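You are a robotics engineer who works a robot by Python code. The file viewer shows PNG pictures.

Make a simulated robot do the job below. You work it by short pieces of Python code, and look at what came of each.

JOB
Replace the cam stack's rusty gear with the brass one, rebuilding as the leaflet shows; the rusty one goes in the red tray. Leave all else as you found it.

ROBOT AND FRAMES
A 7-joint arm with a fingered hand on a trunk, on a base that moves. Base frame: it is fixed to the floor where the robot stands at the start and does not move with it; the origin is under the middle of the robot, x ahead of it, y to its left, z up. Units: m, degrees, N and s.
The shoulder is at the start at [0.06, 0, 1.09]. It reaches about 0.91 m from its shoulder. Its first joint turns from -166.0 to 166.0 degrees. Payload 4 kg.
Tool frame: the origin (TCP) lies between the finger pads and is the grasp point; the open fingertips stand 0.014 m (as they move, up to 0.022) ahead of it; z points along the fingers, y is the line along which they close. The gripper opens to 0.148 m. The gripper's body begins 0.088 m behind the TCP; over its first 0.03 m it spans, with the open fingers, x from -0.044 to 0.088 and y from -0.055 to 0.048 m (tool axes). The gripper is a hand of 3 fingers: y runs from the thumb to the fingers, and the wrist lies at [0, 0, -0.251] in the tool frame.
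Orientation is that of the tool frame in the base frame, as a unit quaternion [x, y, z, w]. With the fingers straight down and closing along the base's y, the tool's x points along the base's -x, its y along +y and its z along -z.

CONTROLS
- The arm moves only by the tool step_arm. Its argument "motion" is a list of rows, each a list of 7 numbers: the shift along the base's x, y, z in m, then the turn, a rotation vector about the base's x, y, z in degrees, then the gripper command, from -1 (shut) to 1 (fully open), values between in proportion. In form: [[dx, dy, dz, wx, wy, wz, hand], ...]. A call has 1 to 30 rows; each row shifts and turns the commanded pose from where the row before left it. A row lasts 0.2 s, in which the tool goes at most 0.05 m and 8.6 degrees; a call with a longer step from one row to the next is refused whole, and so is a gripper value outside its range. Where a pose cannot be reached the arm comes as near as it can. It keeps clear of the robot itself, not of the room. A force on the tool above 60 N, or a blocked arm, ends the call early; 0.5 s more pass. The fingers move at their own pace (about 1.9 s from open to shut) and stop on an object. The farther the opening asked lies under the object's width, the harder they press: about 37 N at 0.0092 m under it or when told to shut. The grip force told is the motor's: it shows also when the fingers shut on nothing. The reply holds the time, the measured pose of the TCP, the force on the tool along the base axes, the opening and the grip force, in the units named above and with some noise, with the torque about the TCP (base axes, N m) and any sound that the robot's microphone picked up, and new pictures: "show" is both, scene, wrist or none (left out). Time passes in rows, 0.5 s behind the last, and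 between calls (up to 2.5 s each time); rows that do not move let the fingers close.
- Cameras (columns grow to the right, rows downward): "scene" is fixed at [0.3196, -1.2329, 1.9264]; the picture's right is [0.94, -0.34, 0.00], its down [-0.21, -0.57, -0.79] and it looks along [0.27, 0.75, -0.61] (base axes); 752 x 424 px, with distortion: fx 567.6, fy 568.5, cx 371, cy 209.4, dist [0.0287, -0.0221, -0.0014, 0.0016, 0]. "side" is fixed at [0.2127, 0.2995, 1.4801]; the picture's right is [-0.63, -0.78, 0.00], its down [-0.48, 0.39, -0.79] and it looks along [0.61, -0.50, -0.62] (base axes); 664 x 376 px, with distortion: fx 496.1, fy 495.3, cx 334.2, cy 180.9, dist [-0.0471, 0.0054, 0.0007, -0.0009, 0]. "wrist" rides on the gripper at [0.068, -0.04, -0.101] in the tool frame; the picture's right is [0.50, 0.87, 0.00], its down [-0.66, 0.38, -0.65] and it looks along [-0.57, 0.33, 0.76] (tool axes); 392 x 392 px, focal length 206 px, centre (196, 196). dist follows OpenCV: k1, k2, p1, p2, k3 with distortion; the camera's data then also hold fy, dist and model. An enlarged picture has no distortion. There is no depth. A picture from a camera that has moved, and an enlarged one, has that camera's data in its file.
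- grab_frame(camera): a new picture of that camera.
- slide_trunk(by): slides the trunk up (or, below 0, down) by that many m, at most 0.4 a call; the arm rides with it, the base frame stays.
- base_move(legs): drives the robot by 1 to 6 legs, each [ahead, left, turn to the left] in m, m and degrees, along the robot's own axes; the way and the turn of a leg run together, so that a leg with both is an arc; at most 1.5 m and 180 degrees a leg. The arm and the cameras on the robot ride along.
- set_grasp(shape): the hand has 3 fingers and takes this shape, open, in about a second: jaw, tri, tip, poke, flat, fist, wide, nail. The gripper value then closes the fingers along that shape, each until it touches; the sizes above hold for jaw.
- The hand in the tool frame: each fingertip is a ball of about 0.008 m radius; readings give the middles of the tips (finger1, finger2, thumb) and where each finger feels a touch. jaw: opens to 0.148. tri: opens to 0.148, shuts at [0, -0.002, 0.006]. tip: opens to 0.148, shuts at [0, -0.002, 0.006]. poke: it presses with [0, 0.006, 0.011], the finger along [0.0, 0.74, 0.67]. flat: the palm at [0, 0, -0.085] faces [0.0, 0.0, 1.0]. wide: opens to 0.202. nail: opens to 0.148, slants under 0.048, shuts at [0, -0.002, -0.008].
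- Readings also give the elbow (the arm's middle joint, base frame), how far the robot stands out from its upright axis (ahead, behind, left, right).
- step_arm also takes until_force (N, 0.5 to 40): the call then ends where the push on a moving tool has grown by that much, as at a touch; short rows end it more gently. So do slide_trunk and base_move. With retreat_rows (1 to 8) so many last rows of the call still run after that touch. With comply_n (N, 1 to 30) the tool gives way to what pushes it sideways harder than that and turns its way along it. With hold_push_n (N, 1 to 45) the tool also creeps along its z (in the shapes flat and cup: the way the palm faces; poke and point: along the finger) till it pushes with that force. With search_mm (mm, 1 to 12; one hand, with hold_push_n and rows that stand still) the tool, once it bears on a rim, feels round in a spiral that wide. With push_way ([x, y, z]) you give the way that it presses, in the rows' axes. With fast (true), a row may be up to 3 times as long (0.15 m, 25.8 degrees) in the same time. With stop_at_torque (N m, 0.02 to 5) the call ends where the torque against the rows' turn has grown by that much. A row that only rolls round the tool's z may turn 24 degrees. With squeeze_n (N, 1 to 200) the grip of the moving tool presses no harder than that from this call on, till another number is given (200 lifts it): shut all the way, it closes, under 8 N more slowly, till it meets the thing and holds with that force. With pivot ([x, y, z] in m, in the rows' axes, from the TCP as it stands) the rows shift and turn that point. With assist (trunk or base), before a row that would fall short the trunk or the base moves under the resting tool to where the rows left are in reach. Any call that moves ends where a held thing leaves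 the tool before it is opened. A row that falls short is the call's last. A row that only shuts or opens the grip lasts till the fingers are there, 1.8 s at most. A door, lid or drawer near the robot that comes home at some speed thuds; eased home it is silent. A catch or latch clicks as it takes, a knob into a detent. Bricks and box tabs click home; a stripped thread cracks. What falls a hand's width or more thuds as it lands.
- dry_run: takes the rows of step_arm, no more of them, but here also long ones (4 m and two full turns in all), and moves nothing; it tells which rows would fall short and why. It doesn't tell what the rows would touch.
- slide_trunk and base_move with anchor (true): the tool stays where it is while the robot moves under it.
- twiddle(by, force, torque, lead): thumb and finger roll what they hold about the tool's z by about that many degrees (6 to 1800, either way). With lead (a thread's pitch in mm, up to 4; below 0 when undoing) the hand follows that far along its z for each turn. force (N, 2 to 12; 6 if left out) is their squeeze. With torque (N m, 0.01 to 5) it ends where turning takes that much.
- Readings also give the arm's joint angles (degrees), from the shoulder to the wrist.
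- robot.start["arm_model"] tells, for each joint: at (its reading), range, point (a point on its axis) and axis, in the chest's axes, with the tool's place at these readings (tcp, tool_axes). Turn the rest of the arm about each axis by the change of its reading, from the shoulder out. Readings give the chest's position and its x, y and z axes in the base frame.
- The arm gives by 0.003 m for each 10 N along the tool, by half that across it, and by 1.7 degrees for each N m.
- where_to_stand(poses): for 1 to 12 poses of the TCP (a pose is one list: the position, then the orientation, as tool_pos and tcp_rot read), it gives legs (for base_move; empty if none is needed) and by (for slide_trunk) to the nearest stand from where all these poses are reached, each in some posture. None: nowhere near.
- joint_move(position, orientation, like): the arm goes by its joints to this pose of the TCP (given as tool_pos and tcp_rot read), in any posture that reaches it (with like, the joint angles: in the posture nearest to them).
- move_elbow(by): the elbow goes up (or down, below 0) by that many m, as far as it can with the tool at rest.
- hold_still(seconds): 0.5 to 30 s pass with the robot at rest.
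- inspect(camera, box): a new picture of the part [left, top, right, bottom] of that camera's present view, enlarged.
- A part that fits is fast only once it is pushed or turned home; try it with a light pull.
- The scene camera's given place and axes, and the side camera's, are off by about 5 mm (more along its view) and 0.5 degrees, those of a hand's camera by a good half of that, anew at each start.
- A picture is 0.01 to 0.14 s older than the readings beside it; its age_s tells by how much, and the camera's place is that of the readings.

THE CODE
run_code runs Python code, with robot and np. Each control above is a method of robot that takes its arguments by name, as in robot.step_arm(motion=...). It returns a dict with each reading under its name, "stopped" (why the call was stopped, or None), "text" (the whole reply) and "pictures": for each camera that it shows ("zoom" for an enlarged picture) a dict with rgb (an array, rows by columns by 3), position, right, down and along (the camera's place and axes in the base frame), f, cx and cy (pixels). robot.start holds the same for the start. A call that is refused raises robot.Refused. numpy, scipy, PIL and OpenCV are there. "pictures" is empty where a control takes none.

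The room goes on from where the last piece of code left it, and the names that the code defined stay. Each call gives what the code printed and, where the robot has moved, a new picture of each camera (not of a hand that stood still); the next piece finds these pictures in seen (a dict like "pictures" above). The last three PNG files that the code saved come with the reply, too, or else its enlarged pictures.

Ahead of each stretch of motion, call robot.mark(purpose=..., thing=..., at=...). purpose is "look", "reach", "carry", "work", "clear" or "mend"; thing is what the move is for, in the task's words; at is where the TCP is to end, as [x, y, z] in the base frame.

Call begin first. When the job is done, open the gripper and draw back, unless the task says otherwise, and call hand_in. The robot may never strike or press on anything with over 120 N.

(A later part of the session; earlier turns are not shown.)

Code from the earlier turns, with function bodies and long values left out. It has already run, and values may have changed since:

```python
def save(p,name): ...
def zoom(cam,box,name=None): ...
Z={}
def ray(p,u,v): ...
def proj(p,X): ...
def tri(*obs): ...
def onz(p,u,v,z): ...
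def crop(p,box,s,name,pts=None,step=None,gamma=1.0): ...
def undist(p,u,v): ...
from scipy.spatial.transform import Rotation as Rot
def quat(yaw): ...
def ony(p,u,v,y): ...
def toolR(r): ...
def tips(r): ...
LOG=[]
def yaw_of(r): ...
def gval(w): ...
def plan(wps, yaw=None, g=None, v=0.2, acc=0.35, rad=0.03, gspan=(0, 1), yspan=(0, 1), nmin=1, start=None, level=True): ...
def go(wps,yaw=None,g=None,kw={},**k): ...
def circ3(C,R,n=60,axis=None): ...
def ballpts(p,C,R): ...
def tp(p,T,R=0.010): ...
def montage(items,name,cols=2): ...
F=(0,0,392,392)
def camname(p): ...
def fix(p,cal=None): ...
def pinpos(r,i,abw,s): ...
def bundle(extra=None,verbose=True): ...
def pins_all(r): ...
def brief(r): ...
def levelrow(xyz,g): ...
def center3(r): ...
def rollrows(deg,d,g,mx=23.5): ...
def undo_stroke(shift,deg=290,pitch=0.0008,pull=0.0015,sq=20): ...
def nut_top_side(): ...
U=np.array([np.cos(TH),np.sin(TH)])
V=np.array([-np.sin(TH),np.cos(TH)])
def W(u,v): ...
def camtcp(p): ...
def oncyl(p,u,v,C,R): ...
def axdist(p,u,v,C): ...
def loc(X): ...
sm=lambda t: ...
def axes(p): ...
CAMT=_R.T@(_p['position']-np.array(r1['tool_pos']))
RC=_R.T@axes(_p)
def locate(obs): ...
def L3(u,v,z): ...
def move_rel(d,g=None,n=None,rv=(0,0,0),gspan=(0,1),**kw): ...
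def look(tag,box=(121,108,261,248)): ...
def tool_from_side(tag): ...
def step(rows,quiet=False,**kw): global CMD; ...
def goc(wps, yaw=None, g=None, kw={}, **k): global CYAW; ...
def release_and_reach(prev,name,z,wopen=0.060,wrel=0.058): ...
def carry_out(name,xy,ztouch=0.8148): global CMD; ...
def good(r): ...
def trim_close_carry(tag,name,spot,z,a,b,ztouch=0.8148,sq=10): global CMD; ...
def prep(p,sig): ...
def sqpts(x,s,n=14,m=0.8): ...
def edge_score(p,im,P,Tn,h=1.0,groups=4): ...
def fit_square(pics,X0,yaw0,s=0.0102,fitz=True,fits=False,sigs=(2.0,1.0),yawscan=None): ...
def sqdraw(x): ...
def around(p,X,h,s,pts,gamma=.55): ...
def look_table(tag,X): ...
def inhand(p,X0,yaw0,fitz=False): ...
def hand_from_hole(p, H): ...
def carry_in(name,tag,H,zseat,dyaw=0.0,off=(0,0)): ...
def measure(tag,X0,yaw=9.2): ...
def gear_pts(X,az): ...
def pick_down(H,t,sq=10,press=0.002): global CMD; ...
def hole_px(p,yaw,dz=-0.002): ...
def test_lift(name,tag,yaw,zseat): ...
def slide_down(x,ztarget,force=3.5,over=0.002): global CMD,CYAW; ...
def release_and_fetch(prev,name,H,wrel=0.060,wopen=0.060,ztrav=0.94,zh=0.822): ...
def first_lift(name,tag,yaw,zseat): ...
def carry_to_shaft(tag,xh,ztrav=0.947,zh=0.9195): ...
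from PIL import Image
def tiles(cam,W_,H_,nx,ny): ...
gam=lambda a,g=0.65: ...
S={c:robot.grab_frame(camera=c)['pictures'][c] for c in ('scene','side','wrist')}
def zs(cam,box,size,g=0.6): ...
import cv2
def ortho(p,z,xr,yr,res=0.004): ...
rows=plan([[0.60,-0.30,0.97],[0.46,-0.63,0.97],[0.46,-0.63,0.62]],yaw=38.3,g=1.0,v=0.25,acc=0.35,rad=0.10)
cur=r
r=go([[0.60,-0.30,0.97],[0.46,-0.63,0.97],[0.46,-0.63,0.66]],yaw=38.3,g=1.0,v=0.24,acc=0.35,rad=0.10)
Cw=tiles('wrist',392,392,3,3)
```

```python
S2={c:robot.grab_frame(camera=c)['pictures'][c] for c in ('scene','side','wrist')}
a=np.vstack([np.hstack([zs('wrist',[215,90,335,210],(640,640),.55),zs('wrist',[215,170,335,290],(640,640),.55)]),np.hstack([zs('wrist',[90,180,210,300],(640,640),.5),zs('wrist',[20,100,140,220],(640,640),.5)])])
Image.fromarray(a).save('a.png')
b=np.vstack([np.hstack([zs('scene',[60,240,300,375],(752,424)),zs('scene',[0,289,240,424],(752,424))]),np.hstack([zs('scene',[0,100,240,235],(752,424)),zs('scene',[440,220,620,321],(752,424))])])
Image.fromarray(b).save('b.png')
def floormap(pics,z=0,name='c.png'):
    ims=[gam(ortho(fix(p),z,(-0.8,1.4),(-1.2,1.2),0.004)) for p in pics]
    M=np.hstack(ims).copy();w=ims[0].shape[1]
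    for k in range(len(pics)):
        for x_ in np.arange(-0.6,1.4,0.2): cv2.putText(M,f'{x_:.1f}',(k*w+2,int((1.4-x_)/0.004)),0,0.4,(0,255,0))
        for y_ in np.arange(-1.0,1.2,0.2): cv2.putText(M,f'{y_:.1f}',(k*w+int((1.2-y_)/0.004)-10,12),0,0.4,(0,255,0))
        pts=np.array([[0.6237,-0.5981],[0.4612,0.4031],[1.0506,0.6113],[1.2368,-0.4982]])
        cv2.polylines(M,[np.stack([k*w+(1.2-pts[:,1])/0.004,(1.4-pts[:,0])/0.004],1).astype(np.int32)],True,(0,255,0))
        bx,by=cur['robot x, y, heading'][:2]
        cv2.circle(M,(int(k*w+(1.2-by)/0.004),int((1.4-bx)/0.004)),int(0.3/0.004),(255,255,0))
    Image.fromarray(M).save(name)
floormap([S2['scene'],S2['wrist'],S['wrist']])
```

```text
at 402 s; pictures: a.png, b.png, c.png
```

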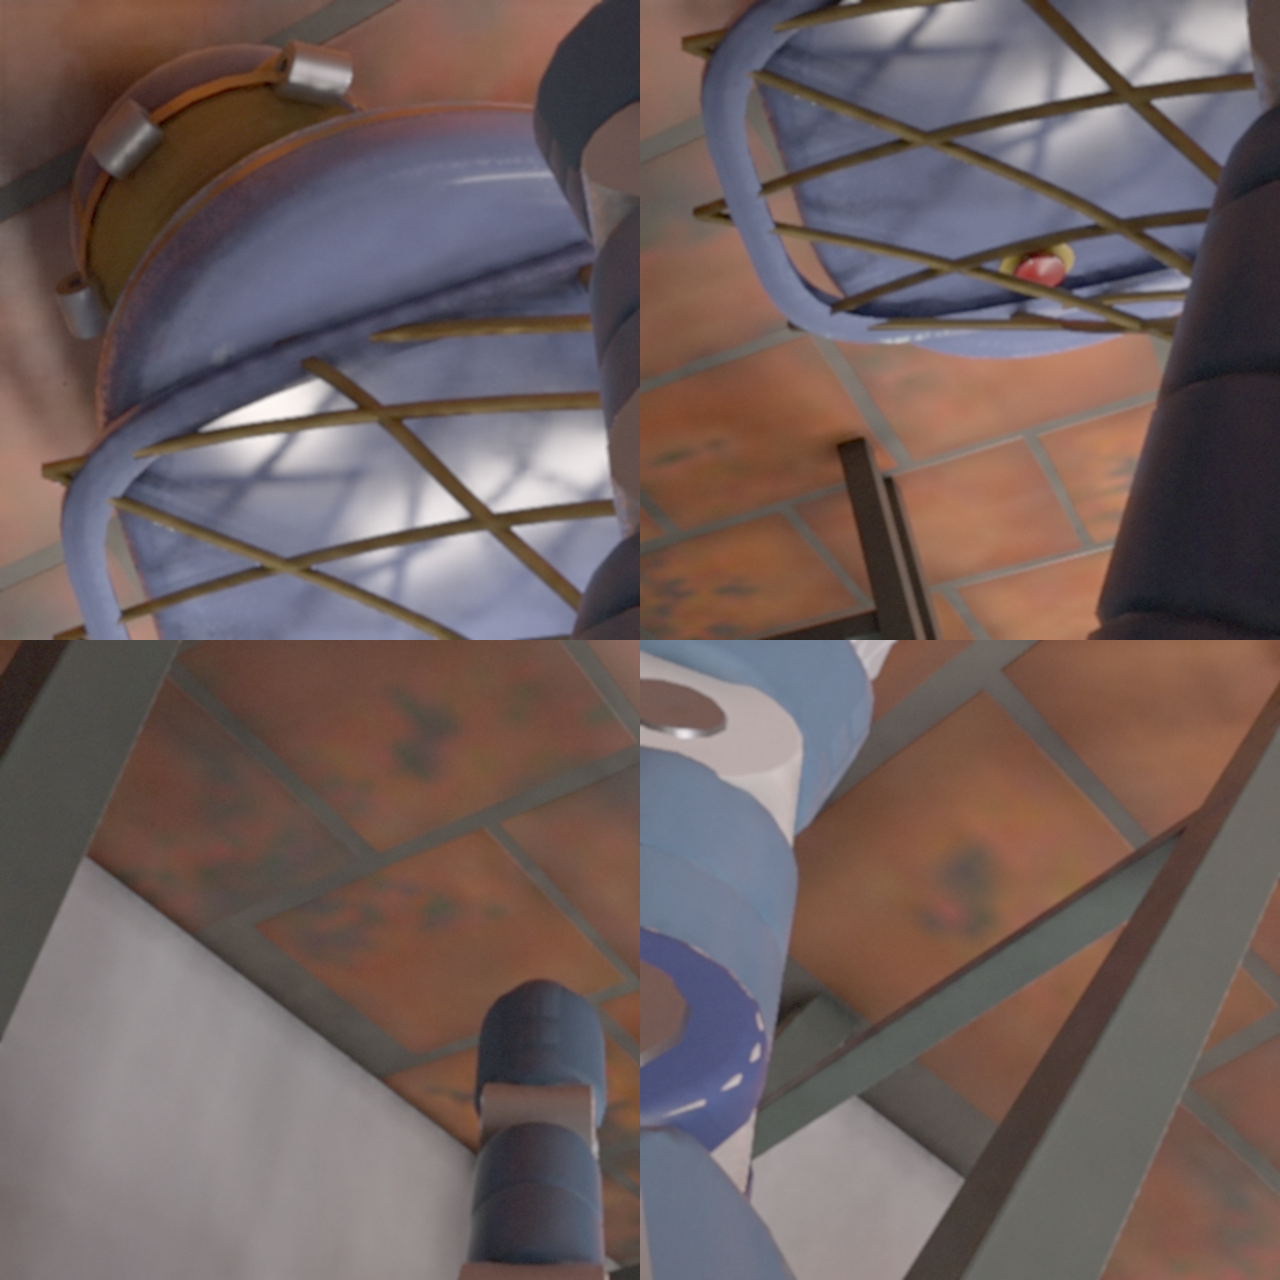

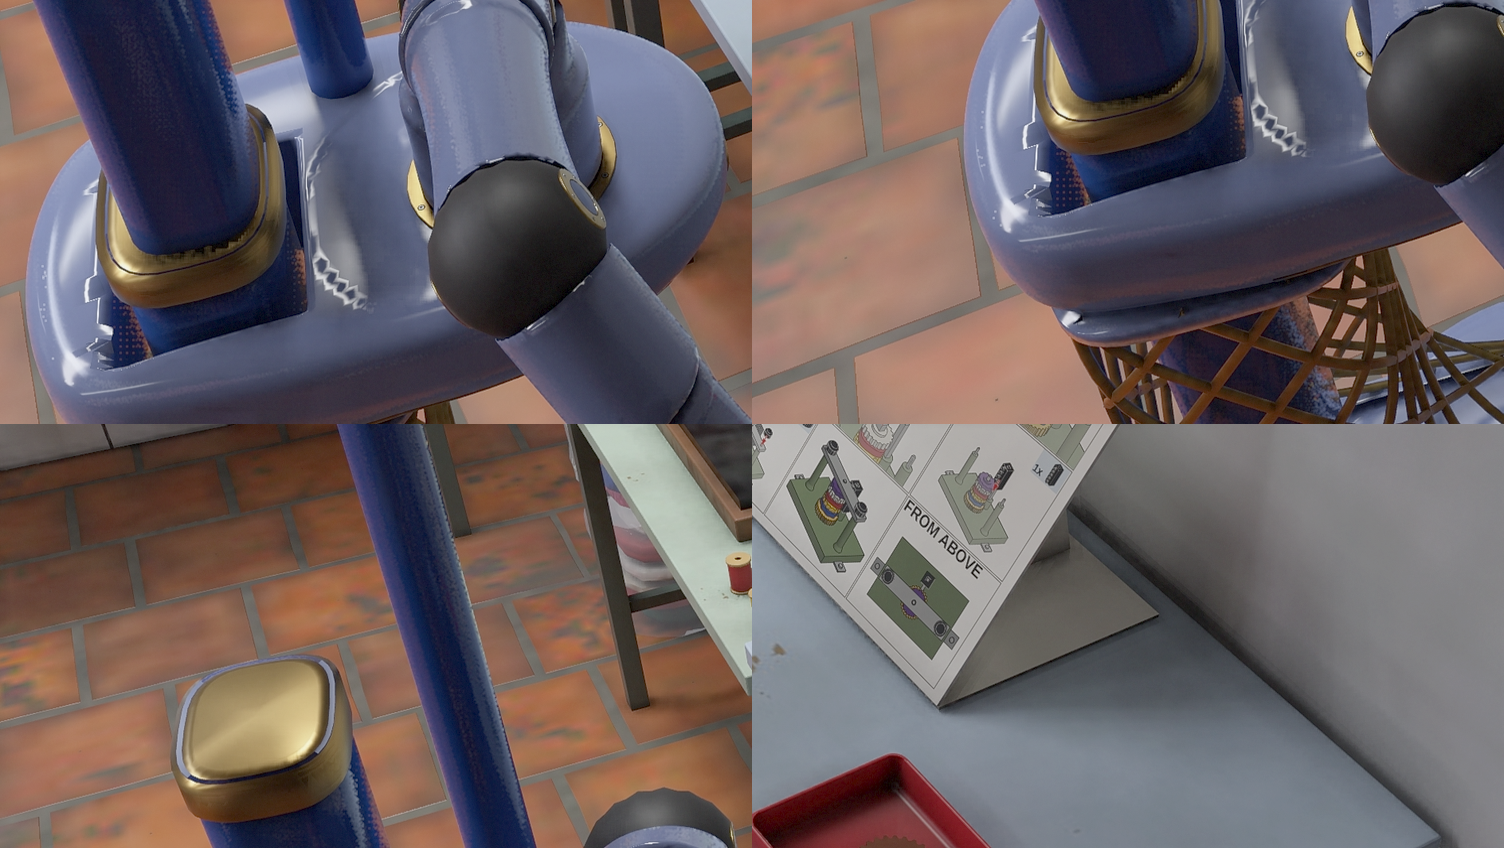

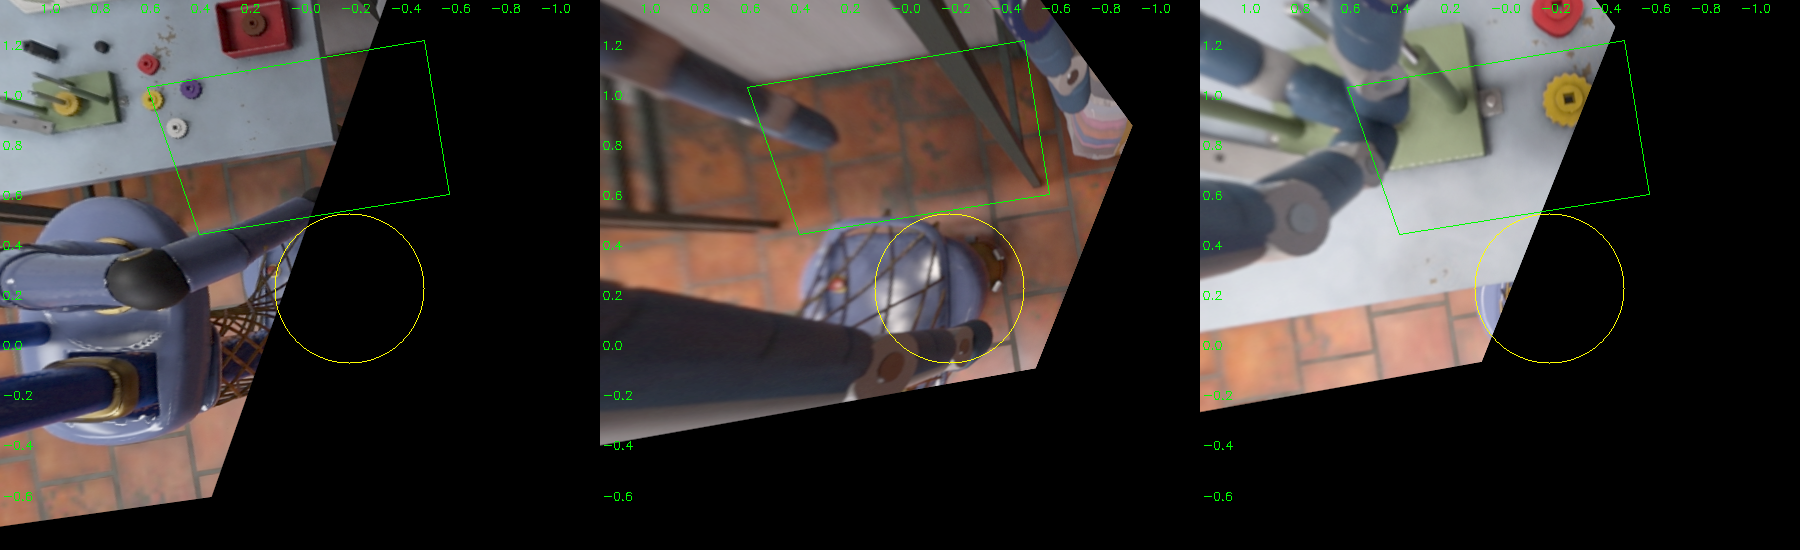

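```python
print(cur['text'])
for dy in (40,70,100):
    print(dy,robot.dry_run(motion=[[0,0,0,0,0,dy/10,1]]*10)['text'])
```

```text
t: 402.0
tool_pos: [0.4606, -0.6297, 0.6606]
tcp_rot: [-0.328, 0.945, -0.002, 0.0]
wrist_force: [-0.7, -0.4, 0.5]
torque: [0.02, -0.05, 0.03]
width: 0.1478
gripper_force: 0.0
shape: nail
fingertips: [[0.0708, 0.041, 0.0059], [-0.0713, 0.041, 0.0066], [0.0004, -0.0826, 0.0056]]
joint angles: [93.7, 69.9, 29.7, 97.2, -63.0, 31.6, -151.8]
elbow: [0.3051, -0.5257, 1.1783]
joints allow a turn about the tool's z of: [360.0, -20.0]
trunk travel left (down, up): [-0.526, 0.064]
robot x, y, heading: [0.2446, -0.1992, 0.0]
stands out: [0.275, 0.315, 0.328, 0.534]
chest position: [0.2472, -0.1988, 1.0914]
chest axes: [[1.0, -0.0001, 0.0], [0.0001, 1.0, 0.0001], [0.0, -0.0001, 1.0]]
40 would fall short: row 8, 9, 10 (row 8: joint 7 at its end (1 is at the shoulder); short by 0.0 m and 3.0 degrees; another posture of the arm reaches the last pose; with assist the robot looks for a place from which the rows are in reach)
fingertips at the last pose, as now bent (base frame): [[0.405, -0.691, 0.654], [0.434, -0.552, 0.654], [0.54, -0.647, 0.654]]
70 would fall short: row 5, 6, 7, 8, 9, 10 (row 5: joint 7 at its end (1 is at the shoulder); short by 0.001 m and 6.0 degrees; another posture of the arm reaches the last pose; with assist the robot looks for a place from which the rows are in reach)
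fingertips at the last pose, as now bent (base frame): [[0.443, -0.71, 0.654], [0.398, -0.576, 0.654], [0.537, -0.604, 0.654]]
100 would fall short: row 4, 5, 6, 7, 8, 9, 10 (row 4: joint 7 at its end (1 is at the shoulder); short by 0.0 m and 11.0 degrees; another posture of the arm reaches the last pose; with assist the robot looks for a place from which the rows are in reach)
fingertips at the last pose, as now bent (base frame): [[0.485, -0.708, 0.654], [0.379, -0.614, 0.654], [0.514, -0.569, 0.654]]
at 402 s; pictures: scene, wrist, side
```

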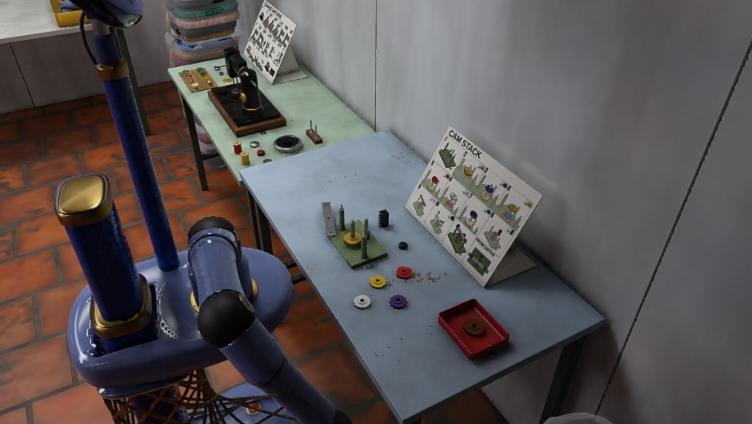

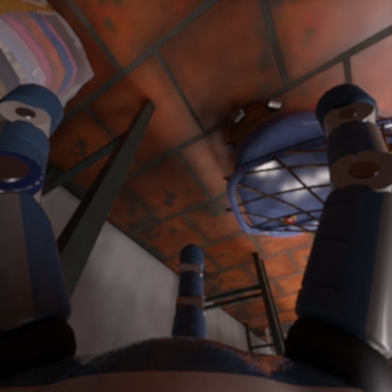

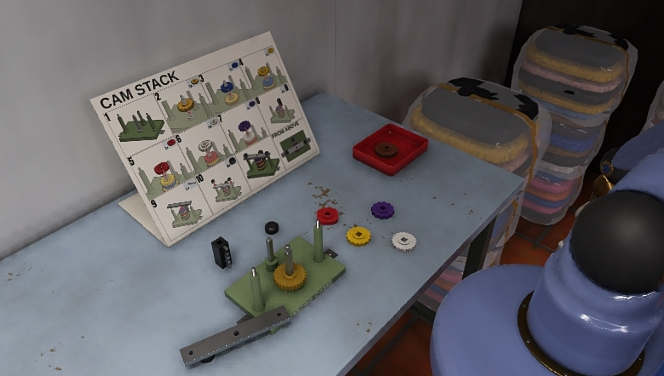

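```python
def pose_rows(pos,Rn,g=None,v=0.2,acc=0.35,wmax=35,start=None,R0=None,via=None):
    p0=np.array(cur['tool_pos'] if start is None else start,float);R0=Rot.from_quat(cur['tcp_rot']) if R0 is None else R0
    rv=(Rn*R0.inv()).as_rotvec(degrees=True)
    n0=int(np.ceil(1.5*np.linalg.norm(rv)/wmax/0.2))
    rows=plan((via or [])+[pos],None,g,v=v,acc=acc,nmin=max(n0,2),start=p0,rad=0.08)
    n=len(rows);t=np.linspace(0,1,n+1);t=t*t*(3-2*t)
    for i in range(n): rows[i][3:6]=list(rv*(t[i+1]-t[i]))
    return rows
Rn=Rot.from_euler('y',25,degrees=True)*Rot.from_quat(quat(50))
rows=pose_rows([0.22,-0.70,0.62],Rn)
d=robot.dry_run(motion=rows);print(d['text'])
if 'every row is in reach' in d['text']:
    robot.mark(purpose="mend",thing="blue cam (find where it fell)",at=[0.22,-0.70,0.62])
    r=step(rows);CMD=np.array([0.22,-0.70,0.62])
    Cw=tiles('wrist',392,392,3,3);Image.fromarray(gam(Cw)).save('c.png')
```

```text
every row is in reach
fingertips at the last pose, as now bent (base frame): [[0.147, -0.728, 0.647], [0.229, -0.62, 0.608], [0.273, -0.753, 0.587]]
t 404.6 pos [ 0.2178 -0.6998  0.6196] yaw 47.1 tilt [-24.27   0.18] F [0.3, 0.4, -0.3] T [-0.01, -0.03, 0.02] w 0.1478 gf 0.0 j7 -172.8
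at 405 s; pictures: scene, wrist, side, c.png
```

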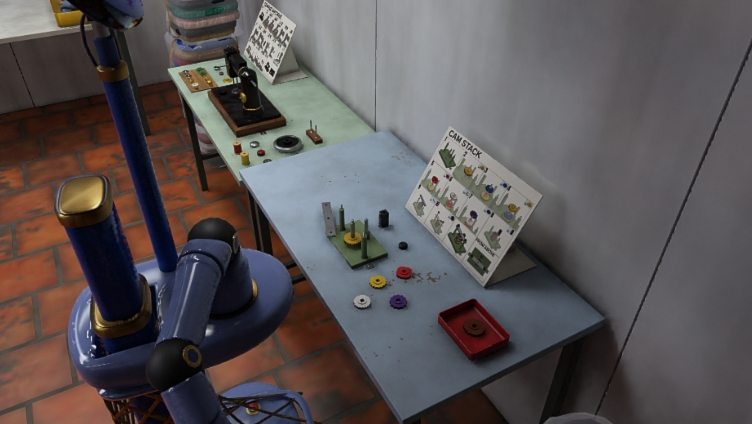

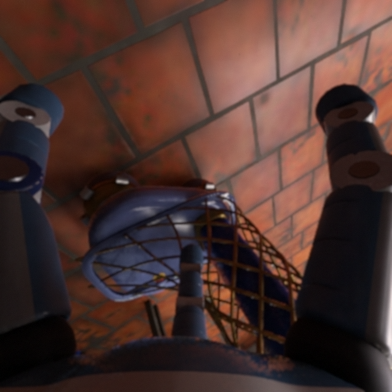

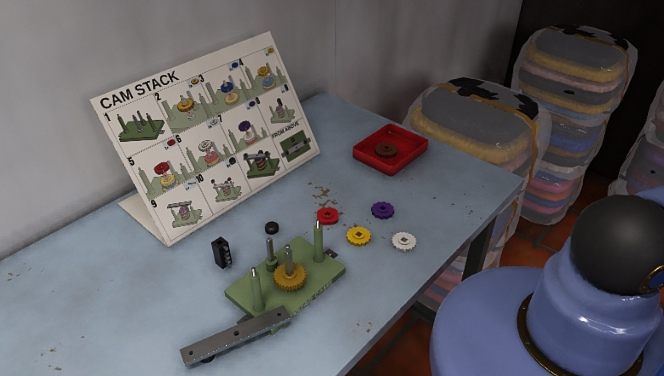

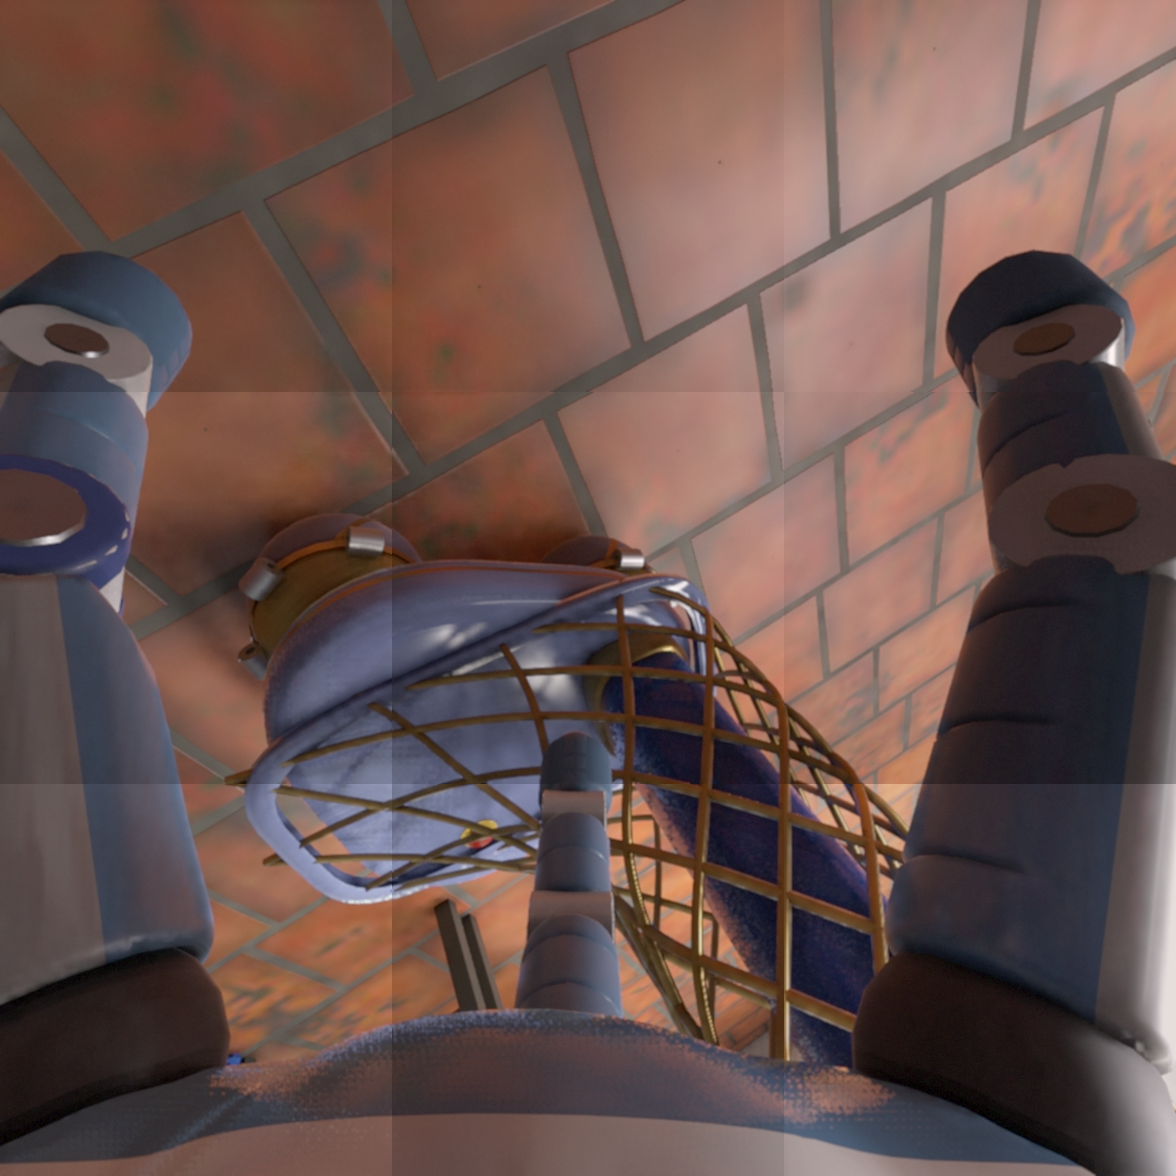

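```python
p=zoom('wrist',[62,330,102,370],'a.png');Z['fl1']=p
Image.fromarray(gam(p['rgb'],.6)).resize((784,784)).save('a.png')
rgb=p['rgb'].astype(float);m=(rgb[...,2]>rgb[...,0]*1.6+8)&(rgb[...,2]>rgb[...,1]*1.3);ys,xs=np.nonzero(m);print(m.sum(),xs.min(),xs.max(),ys.min(),ys.max())
for u,v in [(xs.mean(),ys.mean()),(xs.min(),ys.mean()),(xs.max(),ys.mean()),(xs.mean(),ys.min())]: print(onz(fix(p),u,v,0.008))
Xf=onz(fix(p),xs.mean(),ys.mean(),0.008)
print('in former view',proj(fix(S2['wrist']),Xf),'scene',proj(fix(S2['scene']),Xf),'side',proj(fix(S2['side']),Xf))
```

```text
1409 137 180 206 244
[0.994  0.6307 0.008 ]
[1.     0.6174 0.008 ]
[0.9879 0.6443 0.008 ]
[0.9821 0.6084 0.008 ]
in former view [191.525  278.7061] scene [373.1871 275.0376] side [ 27.2111 551.5976]
at 405 s; pictures: a.png
```

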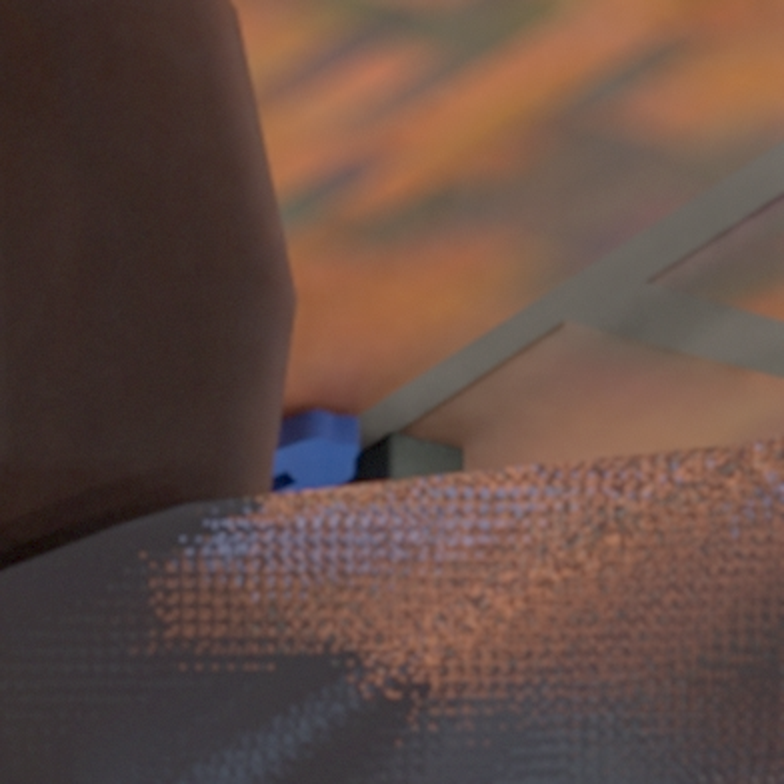

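```python
S3={c:robot.grab_frame(camera=c)['pictures'][c] for c in ('scene','side','wrist')}
w2=fix(S2['wrist']);w3=fix(S3['wrist']);pc=fix(S3['scene'])
print('cam pos',w2['position'],w3['position'])
for n,uv in dict(FLleg_a=(758,762),FLleg_b=(773,758),G_FR=(788,781),FR_a=(448,297),FR_b=(468,321),RR_a=(160,502),RR_b=(183,520),wall1=(240,603),wall2=(390,718),wall3=(535,825),G_RL=(738,972)).items():
    print(n,onz(w2,uv[0]/3,uv[1]/3,0)[:2],loc(onz(w2,uv[0]/3,uv[1]/3,0))[:2])
pz=fix(Z['fl1'])
for n,uv in dict(leg_a=(356,452),leg_b=(392,433),leg_c=(464,446),cam_r=(361,420),cam_top=(315,408),hole=(285,480)).items():
    X=onz(pz,uv[0]/2,uv[1]/2,0.0 if 'hole' not in n else 0.011);print(n,X[:2],loc(X)[:2])
for n,uv in dict(FL_a=(434,907),FL_b=(447,898),FL_c=(457,901),G=(470,912)).items():
    print(n,onz(w3,uv[0]/3,uv[1]/3,0)[:2],loc(onz(w3,uv[0]/3,uv[1]/3,0))[:2])
for uv in [(240,171),(389,131),(404,424),(608,320)]: print('top',onz(pc,*uv,0.8),loc(onz(pc,*uv,0.8)))
zoom('scene',[200,150,340,300],'a.png');zoom('scene',[0,0,300,424],'b.png')
print(robot.start['arm_model'])
```

```text
cam pos [ 0.429  -0.6972  0.7574] [ 0.2456 -0.7718  0.7138]
FLleg_a [0.514  0.4969] [-0.1044  0.5217]
FLleg_b [0.4815 0.494 ] [-0.137   0.5241]
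G_FR [0.4673 0.5945] [-0.1349  0.6255]
FR_a [ 0.6552 -0.5632] [-0.1346 -0.5473]
FR_b [ 0.6468 -0.5312] [-0.1378 -0.5144]
RR_a [ 1.1823 -0.475 ] [ 0.3998 -0.5445]
RR_b [ 1.1755 -0.4386] [ 0.399  -0.5075]
wall1 [ 1.2149 -0.2766] [ 0.4637 -0.3539]
wall2 [1.1578 0.0755] [0.4637 0.0028]
wall3 [1.0679 0.5594] [0.4523 0.4948]
G_RL [0.8382 1.7354] [0.4136 1.6924]
leg_a [0.997  0.6592] [0.3983 0.6047]
leg_b [0.9859 0.6597] [0.3875 0.607 ]
leg_c [0.9792 0.6909] [0.3859 0.6389]
cam_r [0.9865 0.6423] [0.3853 0.5897]
cam_top [0.9895 0.6212] [0.3849 0.5684]
hole [1.0038 0.6307] [0.4004 0.5755]
FL_a [0.5124 0.4891] [-0.1072  0.5143]
FL_b [0.4815 0.482 ] [-0.1389  0.5122]
FL_c [0.4692 0.5118] [-0.1463  0.5436]
G [0.4611 0.5791] [-0.1435  0.6114]
top [0.4457 0.5198 0.8   ] [-0.1682  0.5552  0.8   ]
top [1.0506 0.6113 0.8   ] [0.4436 0.5489 0.8   ]
top [ 0.6237 -0.5981  0.8   ] [-0.1712 -0.5767  0.8   ]
top [ 1.2368 -0.4982  0.8   ] [ 0.45   -0.5762  0.8   ]
{'at': [-2.8, 4.98, -19.81, 118.75, 2.02, 56.58, -108.06], 'range': [[-164.0, 164.0], [-84.0, 118.0], [-147.0, 147.0], [2.0, 147.0], [-164.0, 164.0], [-115.0, 115.0], [-172.0, 172.0]], 'point': [[0.06, 0.0, -0.1617], [0.06, -0.0001, 0.0002], [0.0687, 0.0004, 0.1008], [0.1239, -0.0093, 0.3325], [0.2256, -0.0411, 0.306], [0.4001, -0.098, 0.1849], [0.4001, -0.098, 0.1149]], 'axis': [[0.0, 0.0, -1.0], [-0.0488, 0.9988, 0.0], [0.0867, 0.0042, 0.9962], [0.2913, 0.9562, -0.0294], [0.7936, -0.2587, -0.5507], [0.31, 0.9507, 0.0], [0.0, 0.0, -1.0]], 'slides': [False, False, False, False, False, False, False], 'tcp': [0.4001, -0.098, -0.0658], 'tool_axes': [[-1.0, 0.0, 0.0], [0.0, 1.0, 0.0], [0.0, 0.0, -1.0]]}
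at 405 s; pictures: a.png, b.png
```

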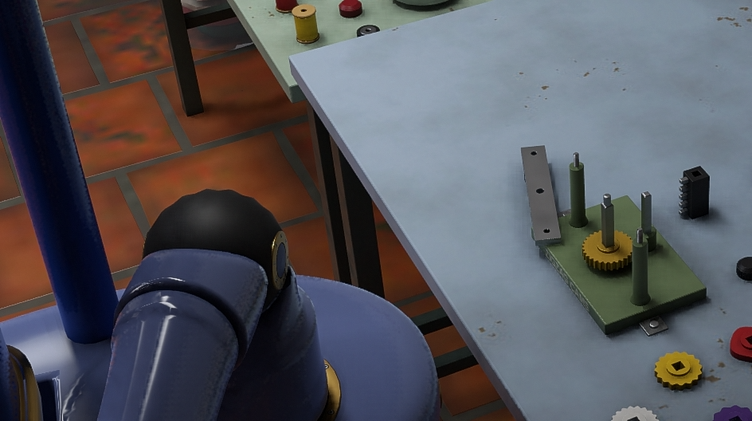

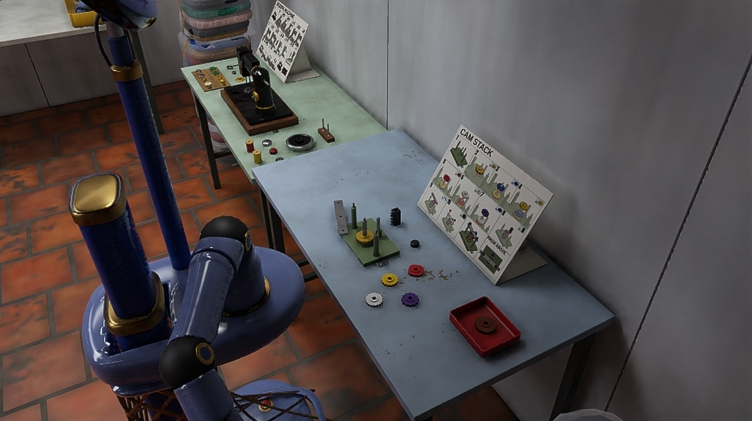

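```python
print(U,V)
def onv(p,u,v,vv):
    o,d=ray(p,u,v);t=(vv-loc(o)[1])/(d[:2]@V[:2]);return loc(o+t*d)
def onu(p,u,v,uu):
    o,d=ray(p,u,v);t=(uu-loc(o)[0])/(d[:2]@U[:2]);return loc(o+t*d)
for n,uv,vv in [('blue rail low edge',(778,855),0.518),('blue rail low edge',(618,891),0.518),('blue rail up edge',(780,868),0.543),('blue rail up',(618,906),0.543),('green low',(783,879),0.612),('green up',(785,891),0.637),('R rail',(365,403),-0.542),('R rail',(350,440),-0.517)]:
    print(n,onv(w2,uv[0]/3,uv[1]/3,vv))
p=zoom('scene',[270,240,340,300]);Z['rails']=p;crop(p,(0,0,752,424),2,'a.png',gamma=.5)
print(pc['position'],loc(pc['position']))
```

```text
[0.9871 0.1599] [-0.1599  0.9871]
blue rail low edge [-0.1005  0.518   0.2033]
blue rail low edge [0.2444 0.518  0.1932]
blue rail up edge [-0.0924  0.543   0.216 ]
blue rail up [0.2591 0.543  0.2114]
green low [-0.0764  0.612   0.2066]
green up [-0.0687  0.637   0.2189]
R rail [-0.0786 -0.542   0.2128]
R rail [-0.0256 -0.517   0.1907]
[ 0.3213 -1.232   1.9268] [-0.571  -1.1542  1.9268]
at 405 s; pictures: a.png
```

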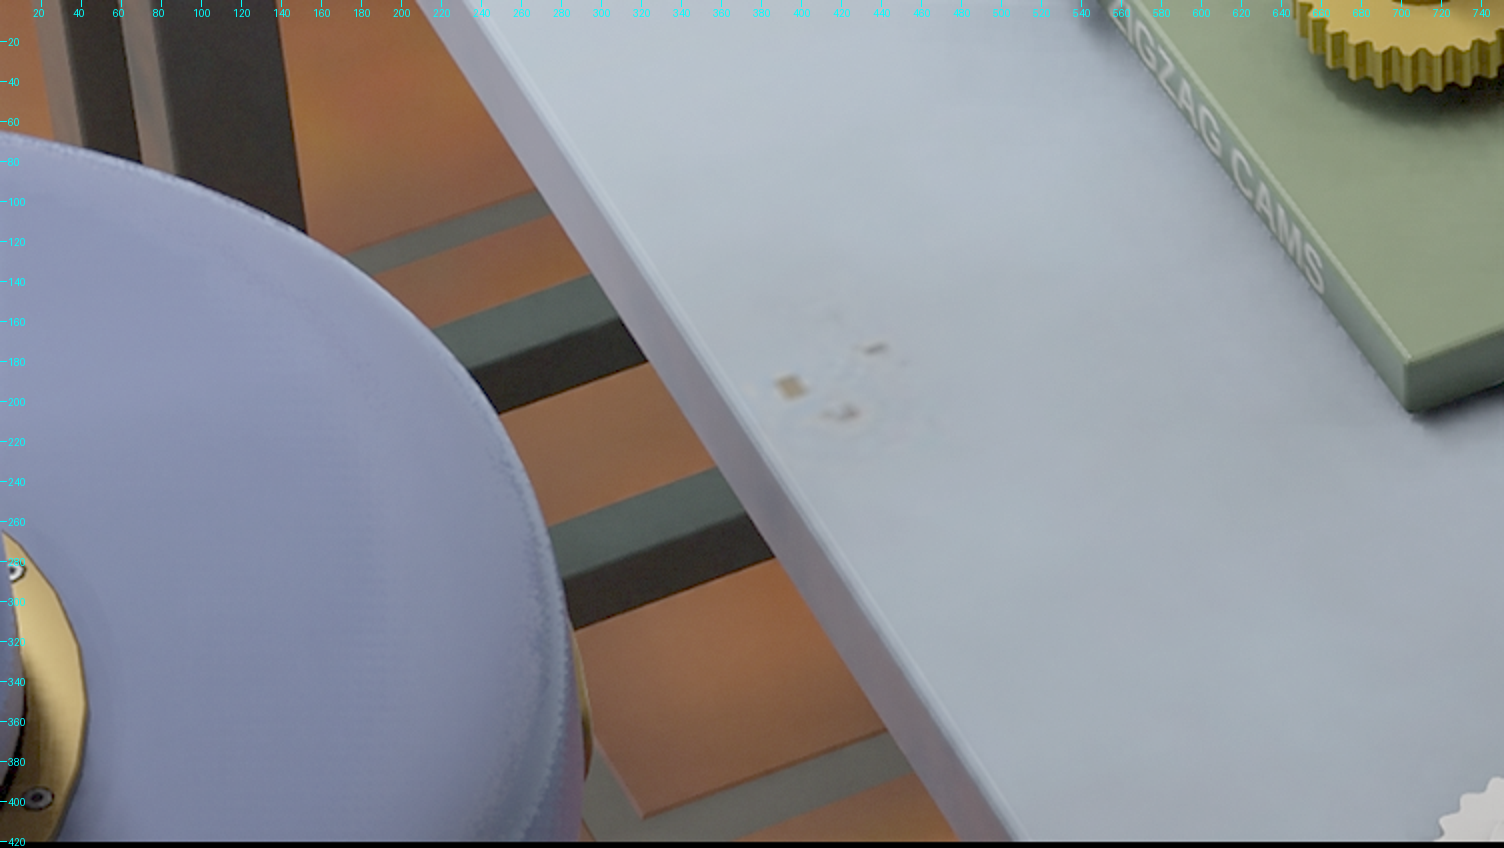

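```python
from scipy.optimize import least_squares
AM=robot.start['arm_model'];Q0=np.array(AM['at']);AP=np.array(AM['point']);AA=np.array(AM['axis']);AA=AA/np.linalg.norm(AA,axis=1)[:,None];QR=np.array(AM['range'])
TCP0=np.array(AM['tcp']);TR0=np.array(AM['tool_axes']).T
def fk(q,chest,head):
    R=Rot.from_euler('z',head,degrees=True).as_matrix();t=np.array(chest,float);pts=[]
    for i in range(7):
        pts.append(R@AP[i]+t)
        Ri=Rot.from_rotvec(AA[i]*np.radians(q[i]-Q0[i])).as_matrix()
        t=t+R@(AP[i]-Ri@AP[i]);R=R@Ri
    return R@TCP0+t,R@TR0,np.array(pts)
for r in (LOG[5],LOG[60],LOG[-3],LOG[-2],LOG[-1]):
    p,R,pts=fk(r['joint angles'],r['chest position'],r['robot x, y, heading'][2])
    print((p-r['tool_pos']).round(4),(Rot.from_matrix(R)*Rot.from_quat(r['tcp_rot']).inv()).as_rotvec(degrees=True).round(2),(pts[3]-r['elbow']).round(4),r['joint angles'])
def ik(pos,R,chest,head,q0,wq=0.002):
    def f(q):
        p,Rq,_=fk(q,chest,head)
        return np.r_[(p-pos)*100,Rot.from_matrix(Rq@R.T).as_rotvec()*20,(q-q0)*wq]
    o=least_squares(f,np.clip(q0,QR[:,0]+1,QR[:,1]-1),bounds=(QR[:,0],QR[:,1]));return o.x,np.linalg.norm(o.fun[:6])
def Rpoint(az,el,roll=0):
    # hand pointing along local azimuth az, el degrees below the horizontal; roll 0: thumb on top
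    a=np.radians(az+9.2);e=np.radians(el);f=np.array([np.cos(a),np.sin(a),0]);z=f*np.cos(e)+np.array([0,0,-np.sin(e)]);y=-f*np.sin(e)+np.array([0,0,-np.cos(e)])
    return np.stack([np.cross(y,z),y,z],1)@Rot.from_euler('z',roll,degrees=True).as_matrix()
rng=np.random.default_rng(0)
def sols(pos,R,chest,head,n=40):
    out=[]
    for k in range(n):
        q,e=ik(pos,R,chest,head,rng.uniform(QR[:,0],QR[:,1]),wq=0.0003)
        if e<0.03: out.append(q)
    return out
ch=L3(-0.25,0.16,0.565)
for q in sorted(sols(L3(0.39,0.575,0.02),Rpoint(25,38),ch,9.2,60),key=lambda q:(q[4]>0,q[5])):
    p,R,pts=fk(q,ch,9.2);print(q.round(0),'elbow',loc(pts[3]).round(2),'wrist',loc(pts[5]).round(2),'margin',np.min(np.r_[q-QR[:,0],QR[:,1]-q]).round(0))
```

```text
[ 0.0008 -0.0009 -0.0005] [-0.03  0.03  0.02] [-0.001   0.0005  0.0013] [-17.7, 25.4, -0.4, 112.0, -0.1, 42.4, -111.4]
[ 0.0001 -0.0008 -0.0008] [ 0.04 -0.03 -0.15] [-0.0015 -0.0032 -0.0027] [8.7, 34.9, 45.1, 111.2, -33.1, 47.4, -134.8]
[ 0.0009  0.0002 -0.0008] [ 0.04 -0.17  0.07] [ 0.0018  0.0011 -0.003 ] [12.9, 18.8, 36.8, 120.2, -15.9, 45.5, -94.7]
[-0.0021 -0.0002 -0.0007] [ 0.16  0.18 -0.01] [-0.001  -0.0005 -0.0008] [93.7, 69.9, 29.7, 97.2, -63.0, 31.6, -151.8]
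[ 0.0004  0.0007 -0.0008] [ 0.07 -0.03  0.14] [-0.0012  0.0008 -0.0024] [112.0, 85.0, 36.0, 78.7, -88.3, 59.0, -172.8]
[ -57.  118.  -55.   36. -156.    8.   49.] elbow [-0.01  0.39  0.39] wrist [0.21 0.49 0.17] margin 0.0
[ -57.  118.  -55.   36. -156.    8.   49.] elbow [-0.01  0.39  0.39] wrist [0.21 0.49 0.17] margin 0.0
[ -56.  117.  -50.   36. -150.    9.   38.] elbow [-0.01  0.39  0.39] wrist [0.21 0.49 0.17] margin 1.0
[ -42.  110.   -7.   36. -142.   18.  -19.] elbow [0.04 0.36 0.42] wrist [0.21 0.49 0.17] margin 8.0
[ -32.  111.   19.   36. -151.   24.  -42.] elbow [0.06 0.33 0.41] wrist [0.21 0.49 0.17] margin 7.0
[ -30.  111.   25.   36. -153.   25.  -46.] elbow [0.06 0.33 0.41] wrist [0.21 0.49 0.17] margin 7.0
[ -26.  114.   37.   36. -158.   26.  -55.] elbow [0.07 0.31 0.4 ] wrist [0.21 0.49 0.17] margin 4.0
[ -23.  117.   51.   36. -164.   28.  -66.] elbow [0.07 0.3  0.39] wrist [0.21 0.49 0.17] margin 0.0
[-22. 118.  55.  36.  14. -28. 111.] elbow [0.07 0.29 0.39] wrist [0.21 0.49 0.17] margin 0.0
[-22. 118.  55.  36.  14. -28. 111.] elbow [0.07 0.29 0.39] wrist [0.21 0.49 0.17] margin 0.0
[-22. 118.  55.  36.  14. -28. 111.] elbow [0.07 0.29 0.39] wrist [0.21 0.49 0.17] margin 0.0
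[-22. 118.  55.  36.  14. -28. 111.] elbow [0.07 0.29 0.39] wrist [0.21 0.49 0.17] margin 0.0
[-22. 118.  55.  36.  14. -28. 111.] elbow [0.07 0.29 0.39] wrist [0.21 0.49 0.17] margin 0.0
[-22. 118.  55.  36.  14. -28. 111.] elbow [0.07 0.29 0.39] wrist [0.21 0.49 0.17] margin 0.0
[-22. 118.  55.  36.  14. -28. 111.] elbow [0.07 0.29 0.39] wrist [0.21 0.49 0.17] margin 0.0
[-22. 118.  55.  36.  14. -28. 111.] elbow [0.07 0.29 0.39] wrist [0.21 0.49 0.17] margin 0.0
[-22. 117.  53.  36.  15. -28. 113.] elbow [0.07 0.3  0.39] wrist [0.21 0.49 0.17] margin 1.0
[-29. 112.  30.  36.  25. -25. 130.] elbow [0.06 0.32 0.41] wrist [0.21 0.49 0.17] margin 6.0
[-30. 111.  25.  36.  27. -25. 134.] elbow [0.06 0.33 0.41] wrist [0.21 0.49 0.17] margin 7.0
[-46. 110. -18.  36.  40. -16. 172.] elbow [0.03 0.37 0.41] wrist [0.21 0.49 0.17] margin 0.0
[ -51.  113.  -32.   36.   40.  -12. -172.] elbow [0.01 0.38 0.41] wrist [0.21 0.49 0.17] margin 0.0
[ -51.  113.  -32.   36.   40.  -12. -172.] elbow [0.01 0.38 0.41] wrist [0.21 0.49 0.17] margin 0.0
[ -51.  113.  -32.   36.   40.  -12. -172.] elbow [0.01 0.38 0.41] wrist [0.21 0.49 0.17] margin 0.0
[ -51.  113.  -32.   36.   40.  -12. -172.] elbow [0.01 0.38 0.41] wrist [0.21 0.49 0.17] margin 0.0
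[ -57.  118.  -55.   36.   24.   -8. -131.] elbow [-0.01  0.39  0.39] wrist [0.21 0.49 0.17] margin 0.0
[ -57.  118.  -55.   36.   24.   -8. -131.] elbow [-0.01  0.39  0.39] wrist [0.21 0.49 0.17] margin 0.0
[ -57.  118.  -55.   36.   24.   -8. -131.] elbow [-0.01  0.39  0.39] wrist [0.21 0.49 0.17] margin 0.0
at 405 s; pictures: none, as the robot has not moved
```

```python
robot.mark(purpose="mend",thing="blue cam on the floor",at=list(L3(0.39,0.575,0.02)))
r=robot.set_grasp(shape='poke');cur=r;print(r['text'])
def base_to(u,v,head,**kw):
    global cur
    bx,by,h=cur['robot x, y, heading'];d=W(u,v)-[bx,by];th=head-h
    e=Rot.from_euler('z',-(h+th/2),degrees=True).apply([*d,0])[:2]/np.sinc(th/360)
    r=robot.base_move(legs=[[float(e[0]),float(e[1]),float(th)]],**kw);cur=r;brief(r);print('base',r['robot x, y, heading'],loc(r['robot x, y, heading'][:2]),'chest',loc(r['chest position']),r['stands out']);return r
r=base_to(-0.65,0.17,9.2)
if not r['stopped']:
    r=robot.slide_trunk(by=-0.4);cur=r;print(r['text'])
```

```text
t: 406.2
tool_pos: [0.218, -0.6997, 0.6194]
tcp_rot: [-0.412, 0.885, 0.093, -0.196]
wrist_force: [-0.2, 0.8, 0.3]
torque: [-0.01, -0.04, 0.01]
width: 0.0001
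gripper_force: 0.0
shape: poke
fingertips: [[0.0148, 0.0086, -0.0297], [-0.015, 0.0088, -0.03], [0.0006, 0.0049, 0.0049]]
joint angles: [111.9, 85.0, 35.9, 78.6, -88.3, 58.9, -172.7]
elbow: [0.2009, -0.5225, 1.086]
trunk travel left (down, up): [-0.526, 0.064]
robot x, y, heading: [0.2446, -0.1992, 0.0]
stands out: [0.261, 0.315, 0.328, 0.609]
chest position: [0.2473, -0.1984, 1.0873]
chest axes: [[1.0, -0.0001, 0.0001], [0.0001, 1.0, 0.0001], [-0.0001, -0.0001, 1.0]]
t 409.0 pos [ 0.0841 -0.4384  0.6187] yaw 56.5 tilt [-24.04  -3.91] F [0.2, -0.6, -0.2] T [-0.01, -0.03, 0.0] w 0.0001 gf 0.1 j7 -172.8
base [0.0341, 0.0635, 9.2] [-0.6475  0.1706] chest [-0.6492  0.1687  1.0871] [0.261, 0.317, 0.328, 0.61]
t: 414.1
tool_pos: [0.0842, -0.4383, 0.2193]
tcp_rot: [-0.483, 0.848, 0.076, -0.204]
wrist_force: [0.4, 0.5, 0.2]
torque: [0.03, 0.03, -0.03]
width: 0.0001
gripper_force: 0.0
shape: poke
fingertips: [[0.0178, 0.0104, -0.0324], [-0.0163, 0.0102, -0.0321], [-0.0006, -0.0001, 0.0054]]
joint angles: [112.0, 84.9, 35.9, 78.7, -88.2, 58.9, -172.7]
elbow: [0.0402, -0.2639, 0.6857]
trunk travel left (down, up): [-0.123, 0.467]
robot x, y, heading: [0.0343, 0.0633, 9.2]
stands out: [0.261, 0.316, 0.328, 0.609]
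chest position: [0.034, 0.0621, 0.687]
chest axes: [[0.9872, 0.1594, 0.0001], [-0.1594, 0.9872, 0.0001], [-0.0001, -0.0001, 1.0]]
at 414 s; pictures: scene, wrist, side
```

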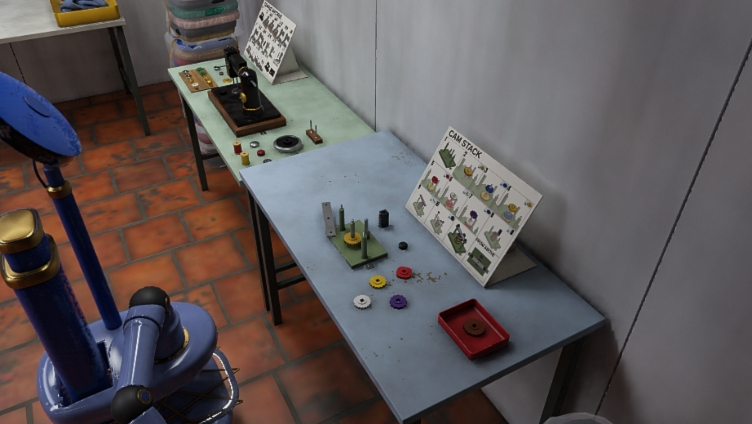

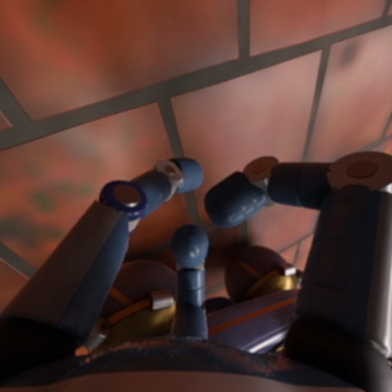

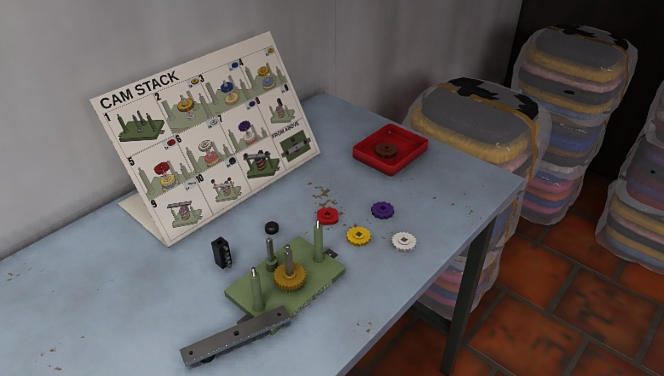

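```python
p=zoom('wrist',[60,110,392,442] if False else [60,60,392,392]);Z['poke']=p;crop(p,F,2,'c.png',gamma=.55)
print(RC,CAMT)
def tool_ray(p,u,v):
    pf=fix(p);o,d=ray(pf,u,v);R=axes(pf)@RC.T;return CAMT,R.T@d
def on_finger(p,u,v,ang,off):
    # point in the radial plane of a finger (ang: azimuth in tool xy), side face offset off toward the camera
    o,d=tool_ray(p,u,v);e=np.array([np.cos(np.radians(ang)),np.sin(np.radians(ang)),0]);n=np.array([-e[1],e[0],0]);s=np.sign(o@n)
    t=(s*off-o@n)/(d@n);X=o+t*d;return np.array([X@e,X[2]]).round(4)
pw=seen['wrist']
for n,uv,ang in [('th PIP',(124,195),-90),('th DIP',(168,172),-90),('f1 PIP',(362,170),30),('f1 DIP',(262,166),30)]:
    print(n,on_finger(pw,*uv,ang,0.010))
print('tip',on_finger(pw,186,175,-90,0),on_finger(pw,222,210,30,0))
print('open: ',on_finger(S2['wrist'],12,170,-90,0.010),on_finger(S2['wrist'],26,113,-90,0.010),on_finger(S2['wrist'],364,170,30,0.010),on_finger(S2['wrist'],348,113,30,0.010))
```

```text
[[ 0.4993 -0.6573 -0.5646]
 [ 0.8664  0.3787  0.3254]
 [-0.0001 -0.6516  0.7586]] [ 0.0656 -0.0341 -0.0991]
th PIP [ 0.0325 -0.0415]
th DIP [ 0.0177 -0.0156]
f1 PIP [ 0.0646 -0.0494]
f1 DIP [ 0.0404 -0.0281]
tip [0.0033 0.0047] [ 0.0173 -0.0329]
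open:  [ 0.0639 -0.0487] [ 0.0765 -0.0193] [ 0.065  -0.0497] [ 0.0763 -0.0192]
at 414 s; pictures: c.png
```

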